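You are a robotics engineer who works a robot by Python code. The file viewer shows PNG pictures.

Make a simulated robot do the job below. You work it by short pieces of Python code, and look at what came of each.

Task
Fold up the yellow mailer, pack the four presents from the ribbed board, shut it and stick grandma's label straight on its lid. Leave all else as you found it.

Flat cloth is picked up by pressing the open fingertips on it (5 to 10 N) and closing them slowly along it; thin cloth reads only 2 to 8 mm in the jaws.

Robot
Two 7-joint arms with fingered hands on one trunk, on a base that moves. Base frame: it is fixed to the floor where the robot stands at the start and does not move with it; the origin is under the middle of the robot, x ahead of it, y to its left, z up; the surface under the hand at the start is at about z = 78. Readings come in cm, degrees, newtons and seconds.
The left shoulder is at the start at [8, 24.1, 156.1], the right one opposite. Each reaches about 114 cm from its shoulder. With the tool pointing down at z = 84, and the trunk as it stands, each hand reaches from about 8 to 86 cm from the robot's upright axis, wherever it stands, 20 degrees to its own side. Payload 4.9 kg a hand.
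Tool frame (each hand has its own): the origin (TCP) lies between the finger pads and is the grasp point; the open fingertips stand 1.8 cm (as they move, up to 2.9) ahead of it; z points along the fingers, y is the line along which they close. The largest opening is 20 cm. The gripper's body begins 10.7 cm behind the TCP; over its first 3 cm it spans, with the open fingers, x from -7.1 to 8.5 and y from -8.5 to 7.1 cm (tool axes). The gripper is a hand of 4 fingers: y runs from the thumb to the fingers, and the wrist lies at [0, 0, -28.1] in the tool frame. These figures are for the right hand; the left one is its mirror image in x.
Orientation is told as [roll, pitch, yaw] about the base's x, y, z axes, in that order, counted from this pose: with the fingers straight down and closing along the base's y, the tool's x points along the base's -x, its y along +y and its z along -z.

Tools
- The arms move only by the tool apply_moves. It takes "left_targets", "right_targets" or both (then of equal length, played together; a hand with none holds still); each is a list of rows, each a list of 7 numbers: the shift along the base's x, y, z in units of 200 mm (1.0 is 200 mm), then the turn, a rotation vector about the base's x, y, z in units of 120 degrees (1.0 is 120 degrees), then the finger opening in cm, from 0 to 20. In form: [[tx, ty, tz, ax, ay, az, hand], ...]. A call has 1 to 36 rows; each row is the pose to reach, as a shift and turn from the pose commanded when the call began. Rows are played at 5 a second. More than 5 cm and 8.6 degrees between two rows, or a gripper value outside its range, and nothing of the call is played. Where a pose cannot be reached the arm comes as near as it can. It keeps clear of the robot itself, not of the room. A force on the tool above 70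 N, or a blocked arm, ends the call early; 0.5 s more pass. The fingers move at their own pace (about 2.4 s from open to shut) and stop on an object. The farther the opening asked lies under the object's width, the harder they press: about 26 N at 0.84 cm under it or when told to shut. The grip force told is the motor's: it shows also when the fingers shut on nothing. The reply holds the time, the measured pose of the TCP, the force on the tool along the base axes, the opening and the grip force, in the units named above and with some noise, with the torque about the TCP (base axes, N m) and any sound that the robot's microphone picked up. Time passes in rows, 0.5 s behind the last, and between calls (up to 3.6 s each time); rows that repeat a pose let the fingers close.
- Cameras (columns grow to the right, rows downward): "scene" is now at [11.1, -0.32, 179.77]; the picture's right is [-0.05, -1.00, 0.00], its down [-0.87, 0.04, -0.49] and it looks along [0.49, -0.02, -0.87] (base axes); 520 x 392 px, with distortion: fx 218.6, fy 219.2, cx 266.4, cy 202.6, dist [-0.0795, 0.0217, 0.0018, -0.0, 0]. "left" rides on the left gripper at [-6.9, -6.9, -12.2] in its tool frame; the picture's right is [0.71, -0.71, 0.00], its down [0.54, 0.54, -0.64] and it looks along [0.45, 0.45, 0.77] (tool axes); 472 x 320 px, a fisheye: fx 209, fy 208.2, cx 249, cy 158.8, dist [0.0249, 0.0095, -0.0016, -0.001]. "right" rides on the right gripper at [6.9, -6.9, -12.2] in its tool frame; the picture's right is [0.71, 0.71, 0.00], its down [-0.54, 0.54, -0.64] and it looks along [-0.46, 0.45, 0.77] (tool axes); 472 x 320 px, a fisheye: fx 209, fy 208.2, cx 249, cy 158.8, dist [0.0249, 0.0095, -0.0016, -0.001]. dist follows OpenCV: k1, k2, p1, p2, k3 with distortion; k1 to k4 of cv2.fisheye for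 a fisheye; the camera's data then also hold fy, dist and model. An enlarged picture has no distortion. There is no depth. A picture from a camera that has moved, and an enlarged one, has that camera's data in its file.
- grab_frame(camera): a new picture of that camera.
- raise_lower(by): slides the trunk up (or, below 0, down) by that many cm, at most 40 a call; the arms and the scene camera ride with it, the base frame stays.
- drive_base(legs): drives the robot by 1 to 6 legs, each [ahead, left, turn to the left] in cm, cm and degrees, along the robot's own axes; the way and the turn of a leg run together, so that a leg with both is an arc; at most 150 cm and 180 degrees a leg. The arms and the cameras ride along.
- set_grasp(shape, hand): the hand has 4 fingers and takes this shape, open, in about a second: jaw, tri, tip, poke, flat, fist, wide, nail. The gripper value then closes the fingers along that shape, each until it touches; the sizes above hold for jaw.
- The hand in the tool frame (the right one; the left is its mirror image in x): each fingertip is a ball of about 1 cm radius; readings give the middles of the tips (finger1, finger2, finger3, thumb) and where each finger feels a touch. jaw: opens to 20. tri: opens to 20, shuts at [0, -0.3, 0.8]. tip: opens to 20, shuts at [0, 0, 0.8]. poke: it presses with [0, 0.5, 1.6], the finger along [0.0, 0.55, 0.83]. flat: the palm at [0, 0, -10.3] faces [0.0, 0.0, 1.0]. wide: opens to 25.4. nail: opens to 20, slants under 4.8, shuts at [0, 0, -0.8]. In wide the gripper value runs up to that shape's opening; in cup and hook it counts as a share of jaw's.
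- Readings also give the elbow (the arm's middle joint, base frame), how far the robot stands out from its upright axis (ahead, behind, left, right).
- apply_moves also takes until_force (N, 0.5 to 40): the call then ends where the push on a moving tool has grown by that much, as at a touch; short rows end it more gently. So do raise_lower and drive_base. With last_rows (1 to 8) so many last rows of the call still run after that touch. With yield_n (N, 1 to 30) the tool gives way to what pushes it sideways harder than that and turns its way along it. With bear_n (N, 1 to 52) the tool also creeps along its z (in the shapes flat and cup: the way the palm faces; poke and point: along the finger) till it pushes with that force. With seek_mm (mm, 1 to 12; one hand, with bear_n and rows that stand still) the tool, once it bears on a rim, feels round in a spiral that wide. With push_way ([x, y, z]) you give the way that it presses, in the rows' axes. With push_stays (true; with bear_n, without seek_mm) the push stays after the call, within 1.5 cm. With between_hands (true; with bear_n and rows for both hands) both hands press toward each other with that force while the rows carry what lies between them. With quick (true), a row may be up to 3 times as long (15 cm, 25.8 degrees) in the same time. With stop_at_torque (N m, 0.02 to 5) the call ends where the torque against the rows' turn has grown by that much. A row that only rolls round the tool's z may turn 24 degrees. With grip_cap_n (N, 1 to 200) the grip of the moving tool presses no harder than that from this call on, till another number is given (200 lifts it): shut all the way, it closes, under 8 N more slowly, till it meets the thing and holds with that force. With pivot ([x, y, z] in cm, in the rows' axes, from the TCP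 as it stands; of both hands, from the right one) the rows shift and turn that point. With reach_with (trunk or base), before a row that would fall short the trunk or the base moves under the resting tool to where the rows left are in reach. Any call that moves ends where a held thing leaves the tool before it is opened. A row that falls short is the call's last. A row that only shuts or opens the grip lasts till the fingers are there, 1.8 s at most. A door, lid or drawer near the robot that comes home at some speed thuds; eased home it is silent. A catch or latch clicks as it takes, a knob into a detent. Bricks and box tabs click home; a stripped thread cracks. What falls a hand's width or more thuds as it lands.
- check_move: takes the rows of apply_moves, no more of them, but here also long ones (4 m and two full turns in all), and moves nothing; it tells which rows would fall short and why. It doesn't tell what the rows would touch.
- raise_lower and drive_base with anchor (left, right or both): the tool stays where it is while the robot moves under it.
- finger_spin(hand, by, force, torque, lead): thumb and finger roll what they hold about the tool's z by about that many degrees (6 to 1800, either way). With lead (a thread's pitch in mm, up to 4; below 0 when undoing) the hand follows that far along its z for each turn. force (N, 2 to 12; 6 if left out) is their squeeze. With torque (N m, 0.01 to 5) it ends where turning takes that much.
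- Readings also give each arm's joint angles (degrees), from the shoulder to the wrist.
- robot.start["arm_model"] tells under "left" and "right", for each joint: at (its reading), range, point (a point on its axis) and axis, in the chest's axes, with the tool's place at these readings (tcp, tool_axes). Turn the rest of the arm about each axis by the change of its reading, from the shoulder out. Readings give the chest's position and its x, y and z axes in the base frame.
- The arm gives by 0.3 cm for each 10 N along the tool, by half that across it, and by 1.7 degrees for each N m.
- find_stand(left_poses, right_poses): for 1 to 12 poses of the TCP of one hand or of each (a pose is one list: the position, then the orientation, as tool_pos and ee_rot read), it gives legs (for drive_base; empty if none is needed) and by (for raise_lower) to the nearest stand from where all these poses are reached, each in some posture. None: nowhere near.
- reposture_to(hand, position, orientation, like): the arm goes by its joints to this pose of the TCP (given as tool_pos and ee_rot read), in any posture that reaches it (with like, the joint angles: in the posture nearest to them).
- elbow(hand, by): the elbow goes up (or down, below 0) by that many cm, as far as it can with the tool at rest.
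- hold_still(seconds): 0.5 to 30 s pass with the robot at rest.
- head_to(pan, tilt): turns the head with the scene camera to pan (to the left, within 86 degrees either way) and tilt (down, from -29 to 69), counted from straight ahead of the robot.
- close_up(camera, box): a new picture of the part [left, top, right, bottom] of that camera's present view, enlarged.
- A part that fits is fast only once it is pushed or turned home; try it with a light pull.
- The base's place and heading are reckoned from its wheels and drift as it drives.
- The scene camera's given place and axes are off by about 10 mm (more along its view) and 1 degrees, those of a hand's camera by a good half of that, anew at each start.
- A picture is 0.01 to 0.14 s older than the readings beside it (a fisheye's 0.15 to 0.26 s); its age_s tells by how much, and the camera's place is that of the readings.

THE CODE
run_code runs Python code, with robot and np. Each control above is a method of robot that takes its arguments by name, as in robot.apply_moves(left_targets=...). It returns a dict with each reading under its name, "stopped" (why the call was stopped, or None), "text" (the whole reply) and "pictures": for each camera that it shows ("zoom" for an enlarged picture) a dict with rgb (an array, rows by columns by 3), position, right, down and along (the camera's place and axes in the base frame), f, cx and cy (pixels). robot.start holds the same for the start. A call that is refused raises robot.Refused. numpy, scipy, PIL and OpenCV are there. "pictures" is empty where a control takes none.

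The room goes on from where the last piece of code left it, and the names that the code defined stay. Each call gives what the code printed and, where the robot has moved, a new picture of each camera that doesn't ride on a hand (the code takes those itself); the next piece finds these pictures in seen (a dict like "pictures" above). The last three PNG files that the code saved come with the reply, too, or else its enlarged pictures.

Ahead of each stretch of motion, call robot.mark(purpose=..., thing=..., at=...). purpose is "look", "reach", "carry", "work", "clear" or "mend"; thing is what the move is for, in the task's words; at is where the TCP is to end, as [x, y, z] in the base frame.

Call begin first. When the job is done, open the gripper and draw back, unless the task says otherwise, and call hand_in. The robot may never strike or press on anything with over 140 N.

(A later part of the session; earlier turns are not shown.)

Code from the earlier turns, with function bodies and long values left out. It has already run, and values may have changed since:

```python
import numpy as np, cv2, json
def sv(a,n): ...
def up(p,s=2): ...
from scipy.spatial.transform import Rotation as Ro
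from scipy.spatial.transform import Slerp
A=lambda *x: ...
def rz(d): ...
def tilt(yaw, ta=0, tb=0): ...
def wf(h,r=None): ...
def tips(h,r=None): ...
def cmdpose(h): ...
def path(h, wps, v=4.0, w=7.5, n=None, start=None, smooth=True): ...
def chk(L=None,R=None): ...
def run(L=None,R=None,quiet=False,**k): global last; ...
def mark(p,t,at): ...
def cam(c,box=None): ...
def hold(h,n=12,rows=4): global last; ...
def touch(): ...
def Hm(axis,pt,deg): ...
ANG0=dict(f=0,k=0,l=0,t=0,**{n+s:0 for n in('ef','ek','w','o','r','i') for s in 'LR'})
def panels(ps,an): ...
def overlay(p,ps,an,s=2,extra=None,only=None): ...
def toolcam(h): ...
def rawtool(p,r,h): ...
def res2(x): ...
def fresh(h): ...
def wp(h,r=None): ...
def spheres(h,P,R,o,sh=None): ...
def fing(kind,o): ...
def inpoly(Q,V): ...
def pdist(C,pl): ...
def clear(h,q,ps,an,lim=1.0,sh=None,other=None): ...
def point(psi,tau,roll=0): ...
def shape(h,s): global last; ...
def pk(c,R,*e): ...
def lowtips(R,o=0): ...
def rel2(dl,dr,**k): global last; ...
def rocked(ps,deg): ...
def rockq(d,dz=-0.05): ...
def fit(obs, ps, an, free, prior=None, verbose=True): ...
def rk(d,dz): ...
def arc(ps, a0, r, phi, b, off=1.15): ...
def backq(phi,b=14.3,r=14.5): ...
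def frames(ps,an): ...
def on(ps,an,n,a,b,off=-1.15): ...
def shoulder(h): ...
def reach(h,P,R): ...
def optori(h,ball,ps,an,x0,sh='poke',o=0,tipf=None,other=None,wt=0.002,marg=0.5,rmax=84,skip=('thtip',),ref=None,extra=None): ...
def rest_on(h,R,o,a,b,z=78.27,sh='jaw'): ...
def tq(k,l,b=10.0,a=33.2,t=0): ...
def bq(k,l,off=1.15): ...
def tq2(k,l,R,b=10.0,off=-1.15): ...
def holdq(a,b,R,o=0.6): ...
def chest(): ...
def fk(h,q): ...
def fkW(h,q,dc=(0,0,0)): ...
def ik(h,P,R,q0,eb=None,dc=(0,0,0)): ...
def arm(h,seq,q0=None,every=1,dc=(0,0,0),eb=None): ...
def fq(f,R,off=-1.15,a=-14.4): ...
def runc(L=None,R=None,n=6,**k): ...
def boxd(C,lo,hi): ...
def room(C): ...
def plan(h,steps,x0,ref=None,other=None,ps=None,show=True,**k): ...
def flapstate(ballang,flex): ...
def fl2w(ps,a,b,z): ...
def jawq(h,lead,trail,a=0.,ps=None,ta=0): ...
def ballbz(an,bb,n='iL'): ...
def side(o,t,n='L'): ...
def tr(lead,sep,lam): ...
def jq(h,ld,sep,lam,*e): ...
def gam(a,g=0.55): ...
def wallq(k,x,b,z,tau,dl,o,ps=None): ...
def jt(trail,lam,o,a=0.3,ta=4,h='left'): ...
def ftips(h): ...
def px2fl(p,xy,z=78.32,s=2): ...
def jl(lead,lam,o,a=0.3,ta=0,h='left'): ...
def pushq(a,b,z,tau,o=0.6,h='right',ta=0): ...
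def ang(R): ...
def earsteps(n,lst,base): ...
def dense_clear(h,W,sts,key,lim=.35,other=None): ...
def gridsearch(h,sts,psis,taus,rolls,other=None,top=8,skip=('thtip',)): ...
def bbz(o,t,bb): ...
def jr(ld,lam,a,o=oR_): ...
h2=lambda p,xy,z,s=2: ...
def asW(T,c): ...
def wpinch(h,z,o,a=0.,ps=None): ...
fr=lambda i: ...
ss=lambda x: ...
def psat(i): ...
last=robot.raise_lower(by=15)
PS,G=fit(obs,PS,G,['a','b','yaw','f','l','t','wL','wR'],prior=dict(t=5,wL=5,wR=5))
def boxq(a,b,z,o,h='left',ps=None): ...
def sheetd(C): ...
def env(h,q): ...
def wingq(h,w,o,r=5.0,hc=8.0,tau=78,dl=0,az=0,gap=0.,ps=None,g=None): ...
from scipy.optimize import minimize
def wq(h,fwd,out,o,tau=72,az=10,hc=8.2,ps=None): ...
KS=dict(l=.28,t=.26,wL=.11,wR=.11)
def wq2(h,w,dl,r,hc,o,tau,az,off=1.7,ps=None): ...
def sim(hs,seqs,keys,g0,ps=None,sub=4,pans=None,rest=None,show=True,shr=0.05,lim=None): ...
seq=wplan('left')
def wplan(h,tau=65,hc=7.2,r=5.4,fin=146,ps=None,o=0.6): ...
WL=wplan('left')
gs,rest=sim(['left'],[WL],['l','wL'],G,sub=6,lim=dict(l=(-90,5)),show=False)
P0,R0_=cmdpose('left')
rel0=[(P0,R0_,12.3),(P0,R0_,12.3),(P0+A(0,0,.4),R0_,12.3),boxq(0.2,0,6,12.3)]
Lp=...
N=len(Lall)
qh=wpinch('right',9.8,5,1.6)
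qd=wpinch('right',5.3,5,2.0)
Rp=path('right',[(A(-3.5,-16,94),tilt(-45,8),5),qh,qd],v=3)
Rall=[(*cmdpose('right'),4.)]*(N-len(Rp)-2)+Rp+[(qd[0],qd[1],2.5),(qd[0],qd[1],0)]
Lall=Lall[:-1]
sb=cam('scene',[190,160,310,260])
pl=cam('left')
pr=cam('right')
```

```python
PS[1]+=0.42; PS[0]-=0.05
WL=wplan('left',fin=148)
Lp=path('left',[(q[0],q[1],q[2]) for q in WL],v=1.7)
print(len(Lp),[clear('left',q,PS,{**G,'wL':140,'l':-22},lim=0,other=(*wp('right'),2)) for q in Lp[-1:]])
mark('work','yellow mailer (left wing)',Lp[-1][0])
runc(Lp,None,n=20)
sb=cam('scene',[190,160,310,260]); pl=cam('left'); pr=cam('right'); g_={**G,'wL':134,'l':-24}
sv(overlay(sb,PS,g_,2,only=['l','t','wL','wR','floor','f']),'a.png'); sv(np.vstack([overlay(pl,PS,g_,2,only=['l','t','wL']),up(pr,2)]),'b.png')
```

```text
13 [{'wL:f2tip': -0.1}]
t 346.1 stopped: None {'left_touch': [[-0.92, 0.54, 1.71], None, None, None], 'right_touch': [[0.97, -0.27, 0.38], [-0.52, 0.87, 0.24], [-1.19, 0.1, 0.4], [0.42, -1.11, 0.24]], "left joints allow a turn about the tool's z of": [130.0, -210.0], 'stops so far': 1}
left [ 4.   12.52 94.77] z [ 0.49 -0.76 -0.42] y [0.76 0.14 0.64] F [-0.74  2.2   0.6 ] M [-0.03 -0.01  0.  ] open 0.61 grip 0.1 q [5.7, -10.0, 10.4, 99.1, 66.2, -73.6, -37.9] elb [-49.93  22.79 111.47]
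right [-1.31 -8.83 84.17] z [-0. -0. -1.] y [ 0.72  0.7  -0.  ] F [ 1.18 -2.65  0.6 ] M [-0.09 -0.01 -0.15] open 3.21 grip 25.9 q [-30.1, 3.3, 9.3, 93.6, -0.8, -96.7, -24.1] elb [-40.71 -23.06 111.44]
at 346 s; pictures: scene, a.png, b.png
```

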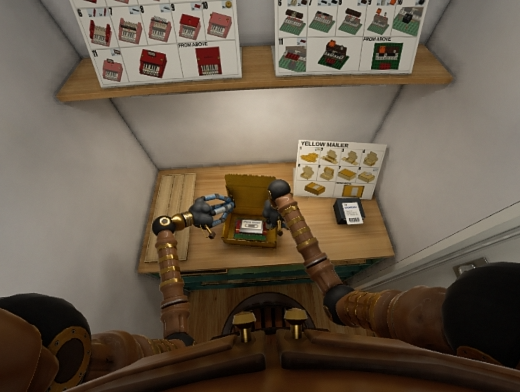

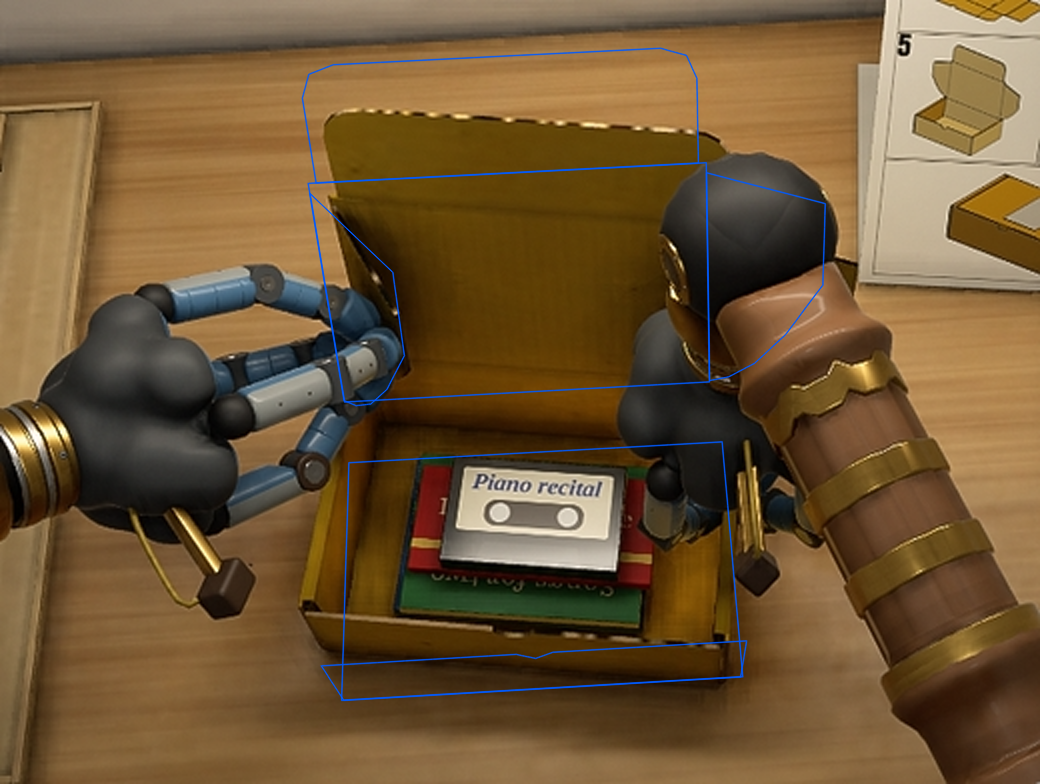

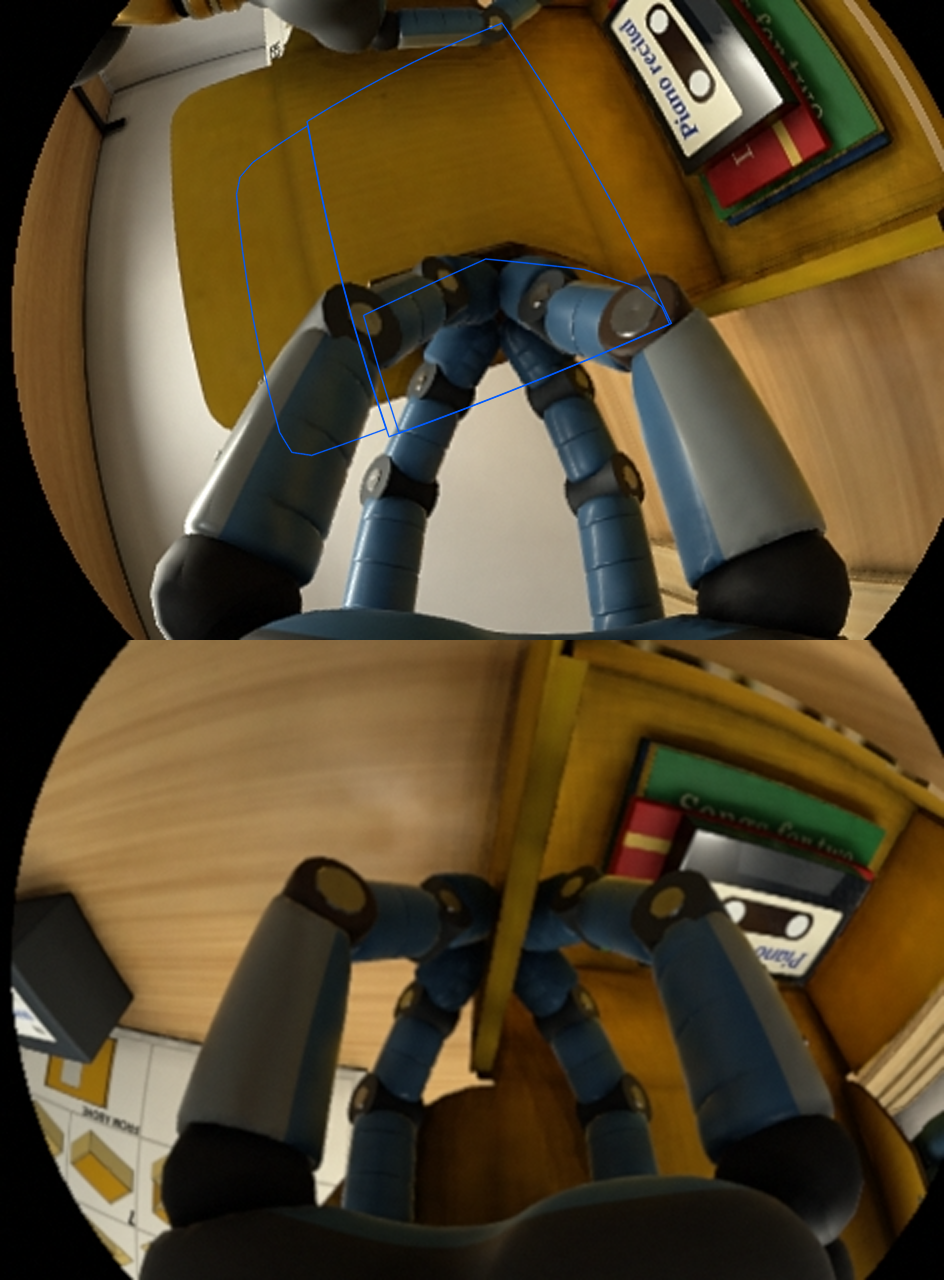

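```python
z=cam('scene',[218,172,258,244]); sv(up(gam(z['rgb'],.7) if False else z,2),'a.png'); sv(gam(up(sb,2),.7),'b.png')
```

```text
at 346 s; pictures: a.png, b.png
```

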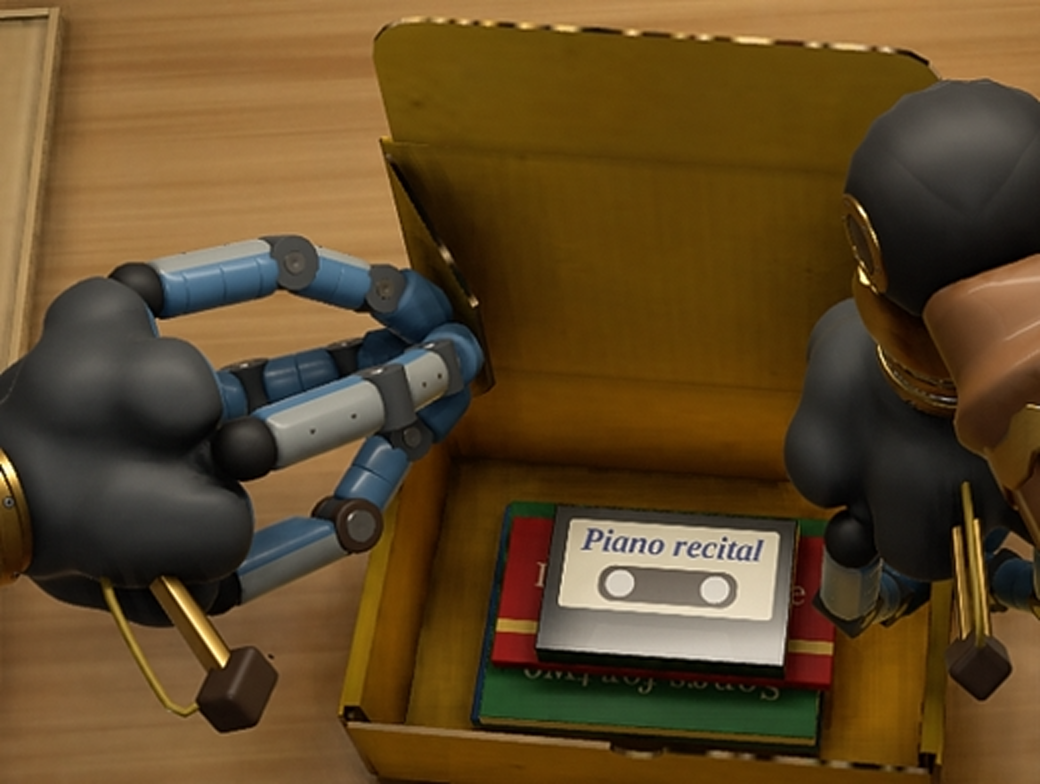

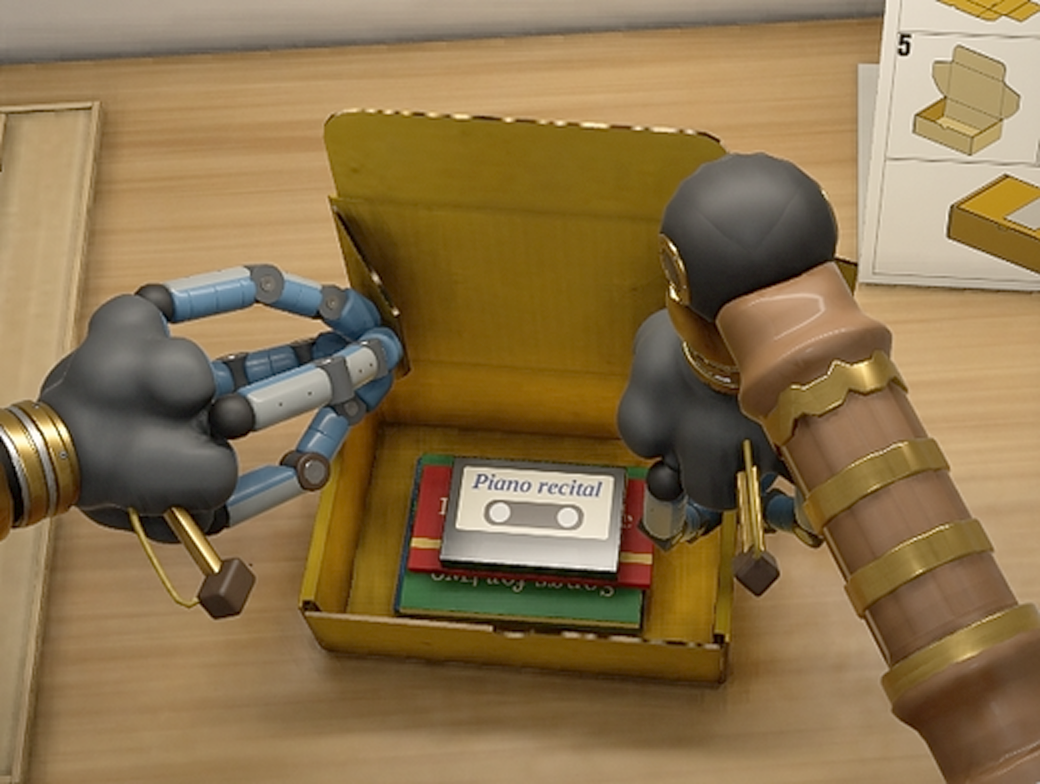

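```python
obs=[(sb,2,[('floor',1,(322,648)),('floor',0,(723,684)),('f',5,(304,612)),('f',1,(728,647))]),(z,2,[('l',2,(381,140)),('wL',5,(477,303)),('wL',4,(493,384)),('t',(3,4),(650,34)),('oL',1,(342,715))])]
P2,G2=fit(obs,PS,{**G,'wL':115,'l':-8},['a','b','yaw','l','wL','t'],prior=dict(t=3))
C=tips('left'); print((np.c_[C,np.ones(4)]@np.linalg.inv(frames(P2,G2)['wL']).T)[:,:3].round(1))
print(ftips('left'))
```

```text
{'a': (-1.7, 0.1), 'b': (3.12, 0.1), 'yaw': (-9.1, 0.3), 'l': (-4.8, 0.5), 'wL': (129.22, 1.2), 't': (0.82, 1.8)} rms cm 0.09
[[24.5 17.  -1.3]
 [24.8 15.1 -1.4]
 [23.1 14.9 -2. ]
 [22.9 16.8 -2. ]]
[[ 6.84  7.96 17.13]
 [ 8.44  9.01 17.23]
 [ 8.09  9.65 15.54]
 [ 6.45  8.69 15.52]]
at 346 s; pictures: none, as the robot has not moved
```

```python
P0,R0_=cmdpose('left'); nn=frames(P2,G2)['wL'][:3,2]
push=[(P0+nn*.5,R0_,.6),(P0+nn*1.0,R0_,.6),(P0+nn*1.0,R0_,.6)]
P3=A(-2.3,3.1,78.25,-5.); G3={**G,'wL':88,'l':-3}
Lp=path('left',[(P0-nn*1.5+A(-.5,.8,0),R0_,.6),(fl2w(P3,2,15.5,16),rz(15)@tilt(-135,0,-50),1.5),(fl2w(P3,-3,14.5,14),rz(0)@tilt(-135,0,-22),3),wpinch('left',10.8,4,-4.4,P3)],v=3,start=push[-1])
for q in Lp: print(q[0].round(1),clear('left',q,P3,G3,lim=.8,other=(*wp('right'),2)))
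print(chk(push+Lp)['text'][:60])
mark('work','yellow mailer (left wing)',push[-1][0]); run(push,None,quiet=True); print(wf('left',last),wf('right',last))
z=cam('scene',[218,172,258,244])
mark('reach','yellow mailer (left wall)',Lp[-1][0]); runc(Lp,None,n=20)
sb=cam('scene',[190,160,310,260]); pl=cam('left')
sv(gam(up(z,2),.7),'c.png'); sv(gam(overlay(sb,P3,G3,2,only=['l','t','wL','wR','floor','f']),.7),'a.png'); sv(gam(overlay(pl,P3,G3,2,only=['l','t','wL','rL','f']),.7),'b.png')
```

```text
[ 3.  14.2 95.1] {'wL:f1m': 0.2, 'wL:f1d': 0.3, 'wL:f1tip': 0.3, 'wL:f2d': -0.8, 'wL:f2tip': -0.9, 'wL:f3d': 0.1, 'wL:f3tip': -0.7, 'wL:thm': 0.3, 'wL:thd': -0.8, 'wL:thtip': -0.3}
[ 2.3 15.9 95. ] {'wL:f1m': 0.3, 'wL:f1d': -1.0, 'wL:f1tip': -1.0, 'wL:f2d': 0.6, 'wL:f2tip': 0.2, 'wL:thd': 0.1, 'wL:thtip': -0.2}
[ 1.8 17.4 94.7] {'wL:f1d': 0.3, 'wL:f1tip': 0.3}
[ 1.3 18.3 94.4] {}
[ 0.6 18.4 94.1] {}
[-0.6 18.3 93.7] {}
[-2.  18.2 93.2] {}
[-3.2 18.  92.7] {'wL:f2m': 0.6}
[-4.1 17.8 92.2] {'wL:f2p': 0.2, 'wL:f2m': -0.3}
[-4.8 17.3 91.5] {'wL:f2p': 0.3, 'wL:f2m': 0.2}
[-5.3 16.5 90.7] {}
[-5.6 15.5 89.9] {}
every row is in reach
left fingertips at the last pose, as n
[-0.82  3.05  1.7 ] [ 0.95 -3.54 -0.1 ]
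t 350.1 stopped: None {'right_touch': [[0.97, -0.26, 0.46], [-0.38, 0.75, 0.35], [-1.17, 0.13, 0.48], [0.39, -1.12, 0.29]], "left joints allow a turn about the tool's z of": [130.0, -210.0], 'stops so far': 1}
left [-5.69 15.57 89.83] z [-0.01  0.   -1.  ] y [ 0.64 -0.77 -0.01] F [ 1.3  -0.15  0.7 ] M [-0.03 -0.04  0.  ] open 3.88 grip 0.1 q [-10.6, -5.5, 1.4, 110.8, 0.0, -105.5, -40.3] elb [-46.03  22.42 111.04]
right [-1.3  -8.83 84.19] z [ 0. -0. -1.] y [0.72 0.7  0.  ] F [ 1.47 -0.28  0.7 ] M [-0.01  0.03 -0.17] open 3.18 grip 25.9 q [-30.1, 3.3, 9.3, 93.7, -0.7, -96.7, -24.0] elb [-40.71 -23.06 111.44]
at 350 s; pictures: scene, c.png, a.png, b.png
```

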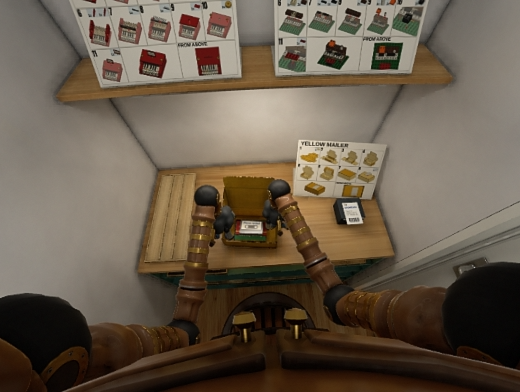

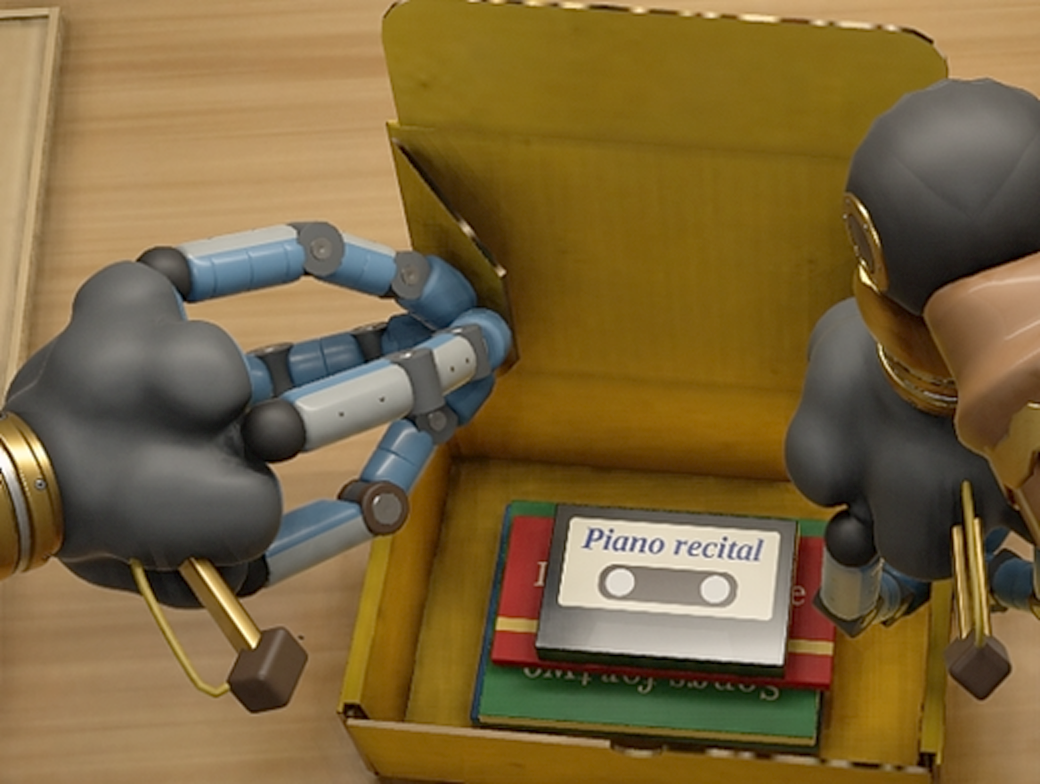

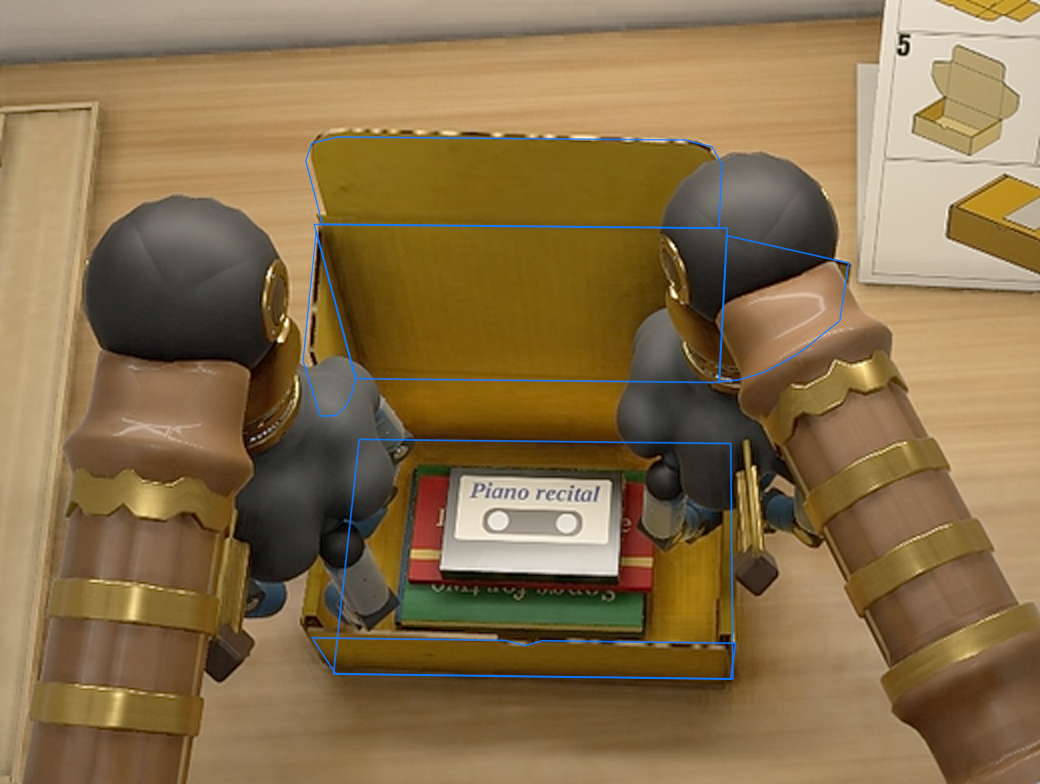

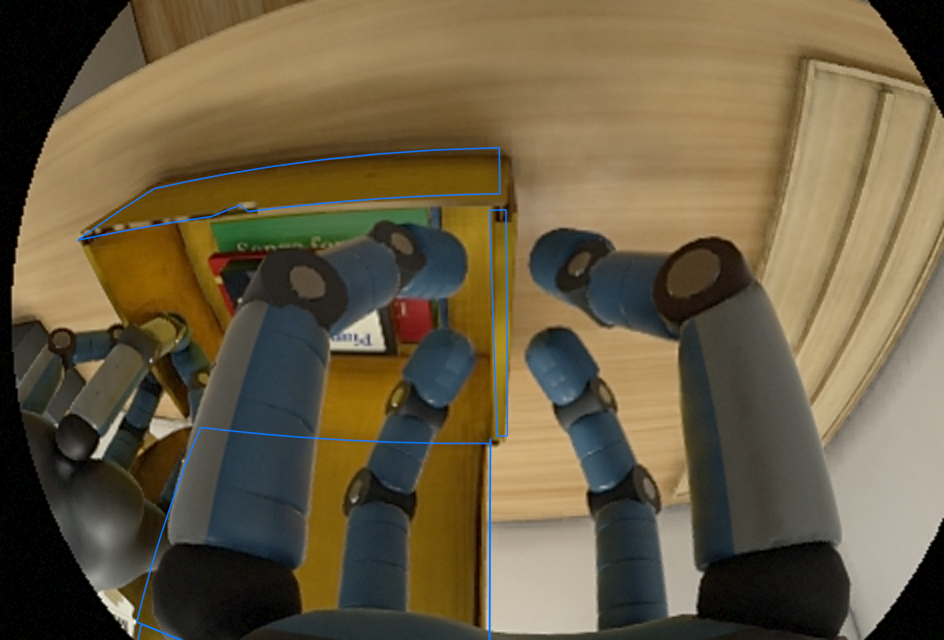

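```python
obs=[(sb,2,[('floor',1,(325,662)),('floor',0,(728,682)),('f',5,(307,626)),('f',1,(730,646)),('l',2,(319,216)),('t',(3,4),(520,133))]),(pl,2,[('floor',1,(512,157)),('oL',1,(511,207)),('oL',2,(506,437)),('f',1,(80,238))])]
P3,G3=fit(obs,P3,G3,['a','b','yaw','l','t'],prior=dict(t=3)); G3['wL']=91
z=cam('scene',[218,172,258,244])
sv(gam(overlay(z,P3,G3,2,only=['l','t','wL','rL','f']),.7),'a.png'); sv(gam(overlay(pl,P3,G3,2,only=['l','t','wL','rL','f']),.7),'b.png')
PS,G=P3,G3
print(ftips('left').round(1))
for a in(-4.3,-4.6): 
  for zz,o in((9,4),(7,4),(5,4),(5,2)): print(a,zz,o,{k:v for k,v in clear('left',wpinch('left',zz,o,a),PS,G,lim=.7,other=(*wp('right'),2)).items() if k[:2] not in('oL','iL','ef','ek','rL')})
```

```text
{'a': (-2.11, 0.1), 'b': (3.23, 0.1), 'yaw': (-6.64, 0.2), 'l': (-3.24, 0.7), 't': (-0.58, 2.1)} rms cm 0.12
[[-7.1  9.6 10.8]
 [-2.9  9.7 10.8]
 [-3.  13.8 10.8]
 [-7.2 13.9 10.8]]
-4.3 9 4 {}
-4.3 7 4 {'f:f1d': 0.2}
-4.3 5 4 {'f:f1m': -0.7, 'f:f1d': -0.3}
-4.3 5 2 {'f:f1m': -0.2, 'f:f1d': 0.3}
-4.6 9 4 {}
-4.6 7 4 {'f:f1d': -0.0, 'f:f1tip': 0.5}
-4.6 5 4 {'f:f1m': -1.0, 'f:f1d': -0.6, 'f:f1tip': 0.4}
-4.6 5 2 {'f:f1m': -0.4, 'f:f1d': 0.0}
at 350 s; pictures: a.png, b.png
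```

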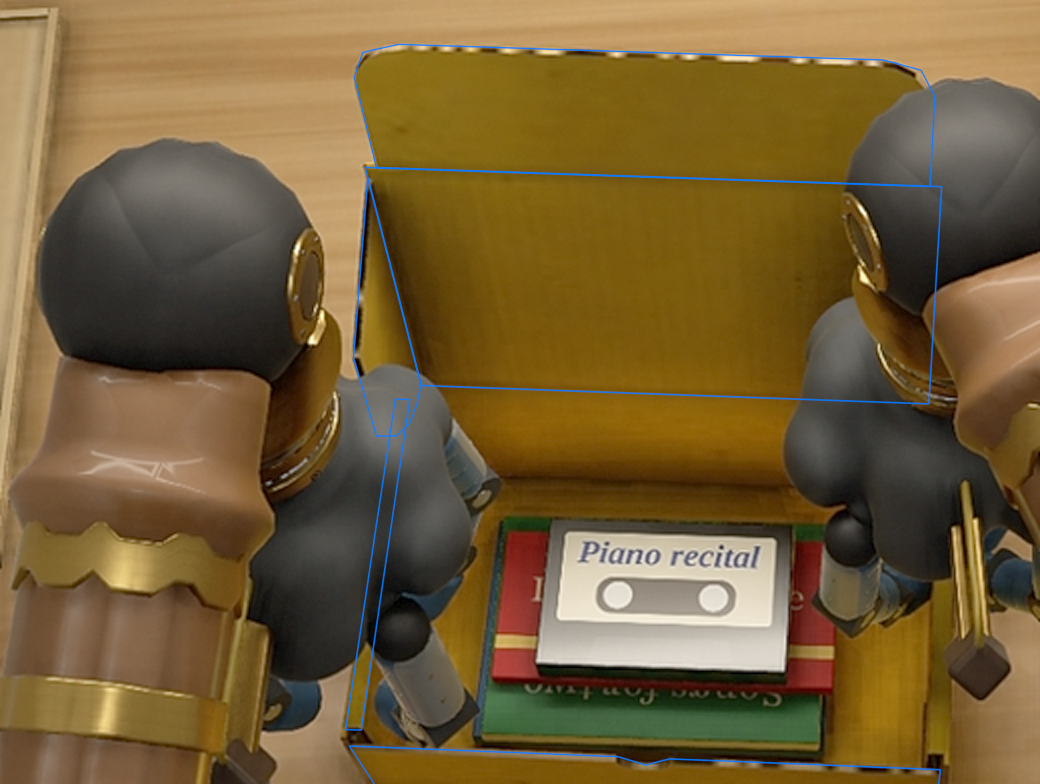

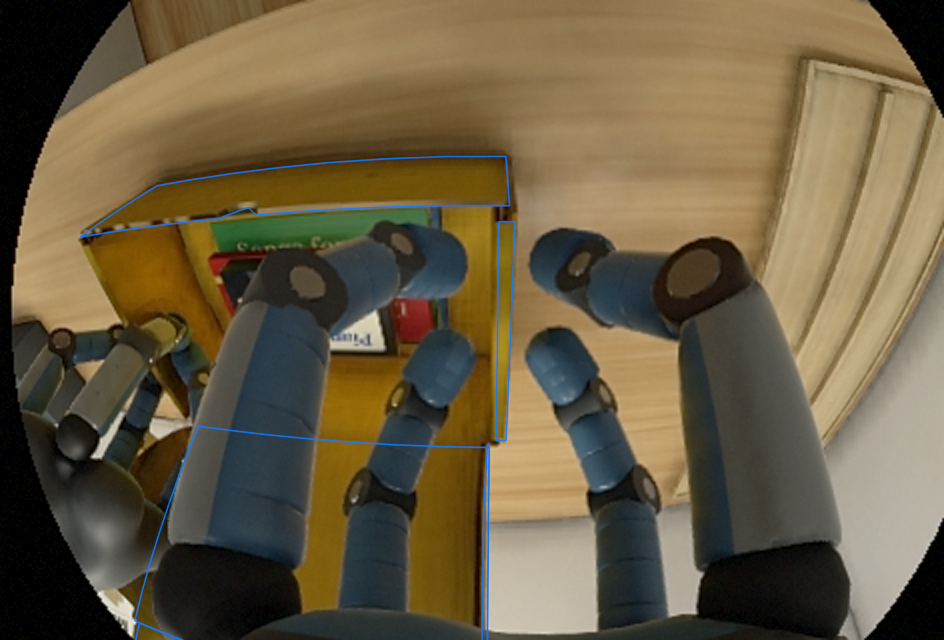

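```python
aL=-3.4
seq=[wpinch('left',9.3,3.8,-3.9),wpinch('left',7.3,3.8,aL-.1),wpinch('left',5.6,3.6,aL),wpinch('left',5.6,3.6,aL),wpinch('left',5.6,0,aL),wpinch('left',5.6,0,aL)]
for q in seq[:3]: print({k:v for k,v in clear('left',q,PS,G,lim=.7,other=(*wp('right'),2)).items() if k[:2] not in('ef','ek')})
mark('reach','yellow mailer (left wall)',seq[-1][0]); run(seq,None,grip_cap_n=200); print(ftips('left').round(1))
hold('left',11,rows=4); print(ftips('left').round(1))
```

```text
{}
{'oL:f3tip': 0.6, 'oL:thtip': 0.6, 'rL:f3tip': 0.7, 'rL:thtip': 0.7, 'iL:f1tip': 0.7, 'iL:f2tip': 0.7}
{'f:f1m': 0.5, 'wL:body': 0.4, 'oL:f3tip': 0.5, 'oL:thtip': 0.5, 'iL:f1tip': 0.6, 'iL:f2tip': 0.6}
t 352.7 stopped: None {'left_mean force': [-0.11, 0.44, 0.05], 'left_touch': [[-0.96, 0.03, 0.58], [0.01, 1.03, 0.54], [0.59, 0.08, 0.63], [-0.21, -0.85, 0.75]], 'right_mean force': [0.74, -0.64, 0.33], 'right_touch': [[1.02, -0.32, 0.63], [-0.42, 0.81, 0.36], [-1.31, 0.21, 0.54], [0.45, -1.09, 0.29]], "left joints allow a turn about the tool's z of": [130.0, -210.0], 'stops so far': 1}
left [-4.09 15.86 84.53] z [-0.01  0.   -1.  ] y [ 0.62 -0.78 -0.01] F [-1.82  1.89 -0.4 ] M [ 0.02  0.03 -0.1 ] open 1.35 grip 26.2 q [-10.4, -3.9, 1.6, 102.0, -0.1, -98.5, -42.2] elb [-44.98  22.45 111.3 ]
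right [-1.29 -8.86 84.2 ] z [-0. -0. -1.] y [ 0.72  0.7  -0.  ] F [ 1.33 -1.58  0.5 ] M [ 0.    0.01 -0.18] open 3.18 grip 26.4 q [-30.1, 3.3, 9.3, 93.7, -0.7, -96.8, -24.0] elb [-40.71 -23.06 111.44]
[[-4.3 10.9  5.8]
 [-2.6 10.9  5.8]
 [-2.8 13.1  5.8]
 [-4.4 13.2  5.6]]
t 354.1 stopped: None {'left_mean force': [-2.37, 3.26, 9.09], 'left_still pressing with': 11, 'left_touch': [[-1.03, -0.13, 0.63], [0.07, 1.06, 0.57], [0.66, 0.06, 0.5], [-0.39, -0.97, 0.72]], 'right_mean force': [1.18, -2.29, -0.26], 'right_touch': [[0.94, -0.32, 0.49], [-0.35, 0.79, 0.26], [-1.26, 0.23, 0.69], [0.36, -1.08, 0.35]], "left joints allow a turn about the tool's z of": [130.0, -210.0], 'stops so far': 1}
left [-4.06 15.66 84.43] z [-0.01  0.   -1.  ] y [ 0.62 -0.78 -0.01] F [-4.06  0.57 12.2 ] M [-0.01  0.04 -0.11] open 1.36 grip 26.0 q [-10.4, -3.7, 1.6, 101.5, -0.1, -98.2, -42.3] elb [-44.85  22.33 111.55]
right [-1.31 -8.86 84.2 ] z [ 0. -0. -1.] y [ 0.72  0.7  -0.  ] F [ 2.31 -1.76  0.5 ] M [-0.06  0.04 -0.23] open 3.14 grip 26.1 q [-30.1, 3.4, 9.3, 93.5, -0.7, -96.7, -24.0] elb [-40.55 -22.69 111.55]
[[-4.4 10.9  5.6]
 [-2.7 10.9  5.7]
 [-2.7 13.   5.6]
 [-4.4 13.1  5.5]]
at 354 s; pictures: scene
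```

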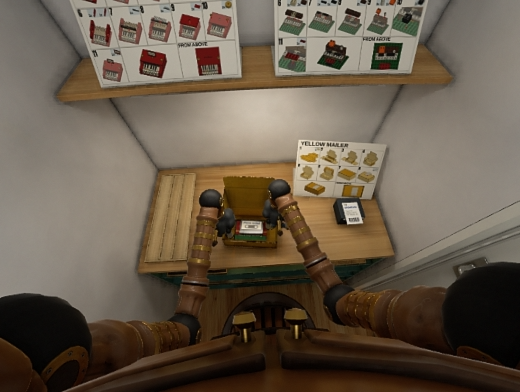

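```python
G['wR']=0
WR=wplan('right',fin=143)
P0,R0_=cmdpose('right')
rel0=[(P0,R0_,6.),(P0,R0_,6.),(P0+A(-.3,0,1),R0_,6.)]
Rp=path('right',[(fl2w(PS,0.5,-12.4,10.6),rz(PS[3])@tilt(-45),5),(fl2w(PS,1,-19,13),rz(PS[3])@tilt(-45,0,25),3),(fl2w(PS,6,-23,15),rz(PS[3])@tilt(-45,0,48),1),(fl2w(PS,11.5,-22.3,15.6),rz(PS[3]-4)@tilt(-45,0,60),.6),(fl2w(PS,13.2,-19.5,15.6),WR[0][1],.6)],v=3.5,start=rel0[-1])
for q in rel0+Rp: print(q[0].round(1),clear('right',q,PS,G,lim=.7,other=(*wp('left'),2)),env('right',q))
print([env('right',q) for q in WR]); print(WR[0][0])
arm('right',Rp+WR,every=4,eb=-26); print(chk(None,rel0+Rp+path('right',WR,v=1.7,start=Rp[-1]))['text'][:60])
```

```text
[-1.1 -9.  84.2] {'l:f2p': 0.3, 'l:f2m': -0.0, 'wR:f3p': -0.6, 'wR:f3m': -0.3, 'wR:body': 0.1} (13.3, 'f3m')
[-1.1 -9.  84.2] {'l:f2p': 0.3, 'l:f2m': -0.0, 'wR:f3p': -0.6, 'wR:f3m': -0.3, 'wR:body': 0.1} (13.3, 'f3m')
[-1.4 -9.  85.2] {'l:f2m': 0.4, 'wR:f3p': -0.3, 'wR:f3m': -0.5, 'wR:body': 0.5} (13.7, 'f3m')
[-2.9 -9.1 88.4] {} (16.3, 'f3m')
[-3.2 -9.8 89.6] {} (16.7, 'f3m')
[ -3.3 -11.7  90.3] {} (16.5, 'f3m')
[ -3.3 -14.1  90.8] {} (16.6, 'f3m')
[ -3.3 -16.   91.3] {} (15.9, 'f3m')
[ -2.6 -17.8  92. ] {} (14.1, 'f3p')
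[ -1.  -19.4  92.7] {} (12.1, 'body')
[  0.9 -20.3  93.2] {} (10.4, 'body')
[  3.6 -20.3  93.6] {} (9.1, 'body')
[  6.8 -20.3  93.8] {} (7.7, 'body')
[  8.7 -17.7  93.8] {} (5.7, 'f3m')
[(5.6, 'f3m'), (8.6, 'f3m'), (9.2, 'body'), (9.9, 'body'), (10.9, 'body'), (12.4, 'body'), (14.0, 'body'), (15.6, 'body'), (15.6, 'f3m'), (15.3, 'f3m')]
[  8.75 -16.03  93.36]
   right 0 [  35    4  -60  100    4 -102  -15] [-41 -26 112] 
   right 4 [ 176    4 -173  107   27 -100  -36] [-46 -26 111] 
   right 8 [ 164   -7 -141   87   48 -104  -52] [-38 -26 112] 
   right 12 [ 168   -8 -146   79   59  -99  -53] [-37 -26 112] 
   right 16 [ 186    8 -173   96   66  -83  -43] [-49 -26 111] 
   right 20 [ 178   14 -178  103   60  -54  -27] [-54 -26 112] 
every row is in reach
right fingertips at the last pose, as
at 354 s; pictures: scene
```

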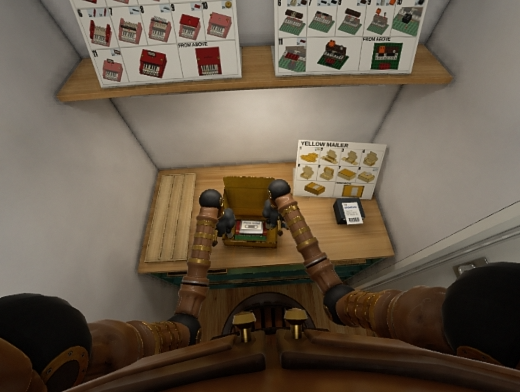

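```python
rel0=[(P0,R0_,5.8),(P0,R0_,5.8),(P0+A(-.7,0,1),R0_,5.8)]
Rp=path('right',[(fl2w(PS,0.5,-12.4,10.6),rz(PS[3])@tilt(-45),5),(fl2w(PS,1,-19,13),rz(PS[3])@tilt(-45,0,25),3),(fl2w(PS,6,-23,15),rz(PS[3])@tilt(-45,0,48),1),(fl2w(PS,11.5,-22.3,15.6),rz(PS[3]-4)@tilt(-45,0,60),.6),(fl2w(PS,13.5,-20,15.6),WR[0][1],.6)],v=3.5,start=rel0[-1])
mark('reach','yellow mailer (right wing)',Rp[-1][0]); runc(None,rel0+Rp,n=20)
sb=cam('scene',[205,160,325,260]); pr=cam('right')
sv(gam(overlay(sb,PS,G,2,only=['l','t','wL','wR','floor','f']),.7),'a.png'); sv(gam(overlay(pr,PS,G,2,only=['l','t','wR','oR','f']),.7),'b.png')
```

```text
t 359.2 stopped: None {'left_still pressing with': 11, 'left_touch': [[-0.99, -0.24, 0.61], [0.13, 1.04, 0.62], [0.68, 0.17, 0.62], [-0.44, -0.86, 0.62]], "right joints allow a turn about the tool's z of": [230.0, -110.0], 'stops so far': 1}
left [-4.06 15.61 84.43] z [-0.01  0.   -1.  ] y [ 0.62 -0.79 -0.01] F [-3.21  1.55 11.8 ] M [ 0.02  0.03 -0.1 ] open 1.39 grip 26.4 q [-10.4, -3.8, 1.6, 101.6, -0.1, -98.0, -42.3] elb [-44.85  22.33 111.55]
right [  8.85 -18.15  93.69] z [ 0.16  0.89 -0.42] y [0.75 0.17 0.64] F [ 0.76 -0.19 -0.2 ] M [ 0.    0.01 -0.02] open 0.61 grip 0.1 q [-8.7, 13.0, 34.7, 74.4, 56.0, -101.3, -56.0] elb [-32.99 -26.34 113.21]
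at 359 s; pictures: scene, a.png, b.png
```

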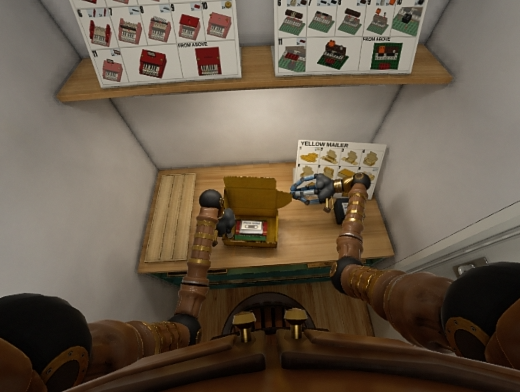

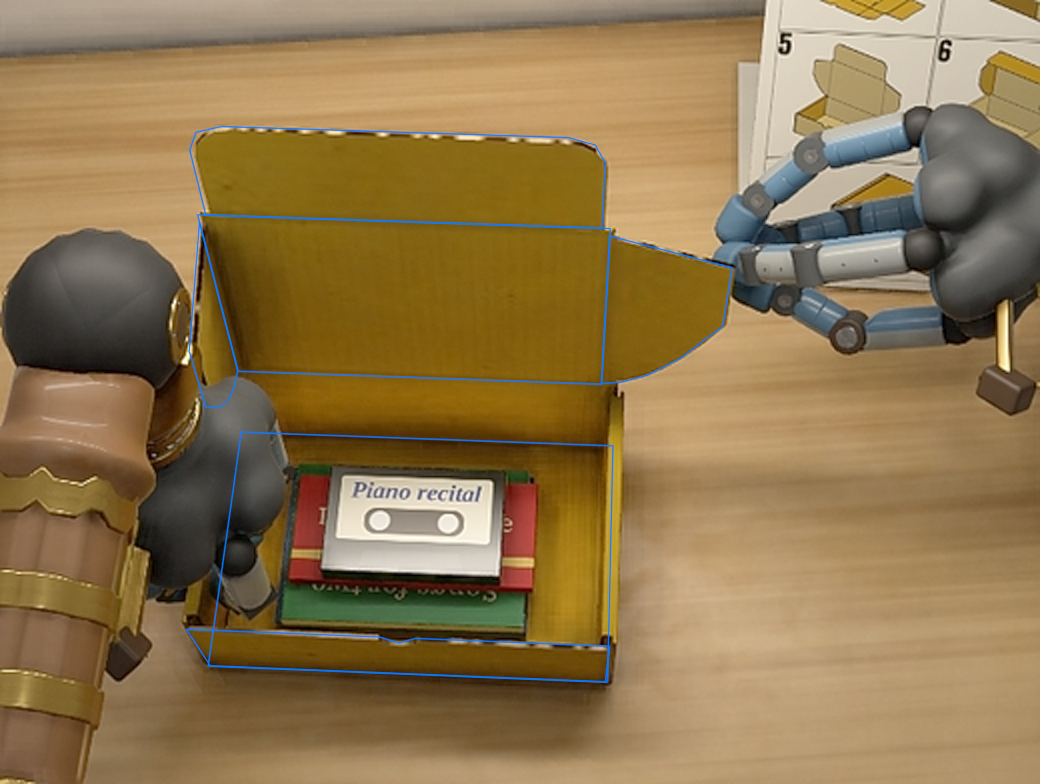

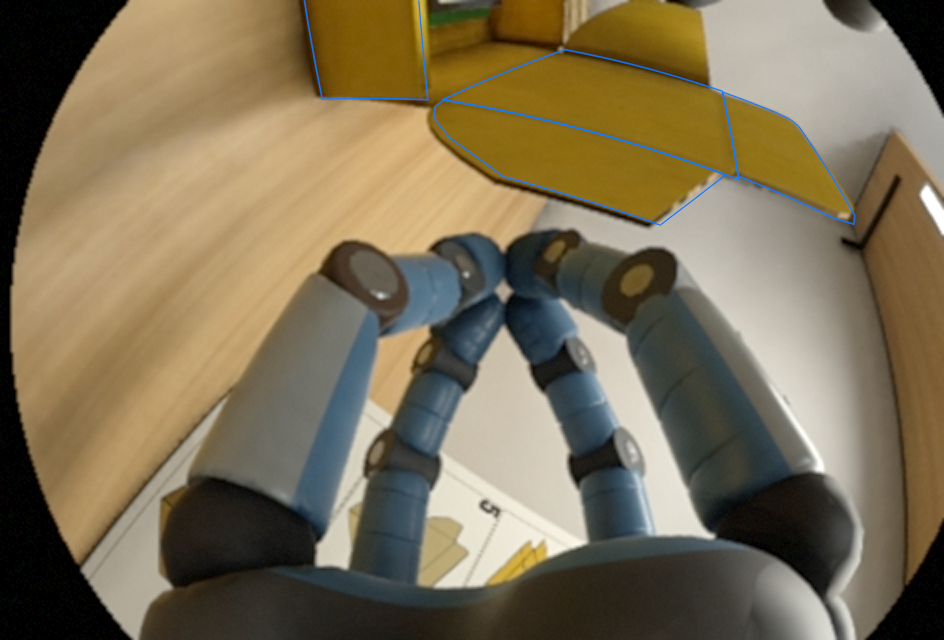

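```python
r=5.4
WR=[wq2('right',w,dl,rr,7.2,.6,65,az,off) for w,dl,rr,az,off in [(0,0,r+.4,4,4.0),(10,2,r+.4,4,2.4),(26,4,r+.3,5,2.0),(44,4,r+.2,7,1.8),(62,4,r+.1,10,1.8),(80,2,r,14,1.8),(97,-1,r-.3,19,1.8),(113,-4,r-.6,23,1.8),(127,-7,r-.8,27,1.8),(138,-10,r-.9,31,1.8)]]
Rp=path('right',WR,v=1.7); print(len(Rp),[clear('right',q,PS,G,lim=-9,other=(*wp('left'),2)) for q in Rp[-2:]])
mark('work','yellow mailer (right wing)',Rp[-1][0]); runc(None,Rp,n=20)
sb=cam('scene',[205,160,325,260]); g_={**G,'wR':136,'l':-12}
sv(gam(overlay(sb,PS,g_,2,only=['l','t','wL','wR','floor','f']),.7),'a.png'); sv(gam(up(sb,2),.7),'b.png')
```

```text
11 [{}, {}]
t 361.9 stopped: None {'left_still pressing with': 11, 'left_touch': [[-0.97, -0.2, 0.58], [0.13, 1.03, 0.61], [0.77, 0.21, 0.58], [-0.34, -0.97, 0.74]], 'right_touch': [[1.2, 0.57, 1.68], [0.42, 0.86, 1.59], None, None], "right joints allow a turn about the tool's z of": [200.0, -150.0], 'stops so far': 1}
left [-4.   15.64 84.43] z [-0.01  0.   -1.  ] y [ 0.62 -0.78 -0.01] F [-2.4   2.17 11.  ] M [ 0.04 -0.02 -0.02] open 1.38 grip 26.0 q [-10.4, -3.7, 1.6, 101.4, -0.1, -98.0, -42.2] elb [-44.62  21.99 110.97]
right [ 2.33 -7.11 94.98] z [ 0.55  0.72 -0.43] y [ 0.74 -0.2   0.64] F [-0.3  -3.49  0.7 ] M [ 0.   -0.01 -0.03] open 0.63 grip 0.1 q [-18.3, -16.1, 14.6, 104.3, 62.9, -52.6, -26.0] elb [-54.57 -29.65 112.23]
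at 362 s; pictures: scene, a.png, b.png
```

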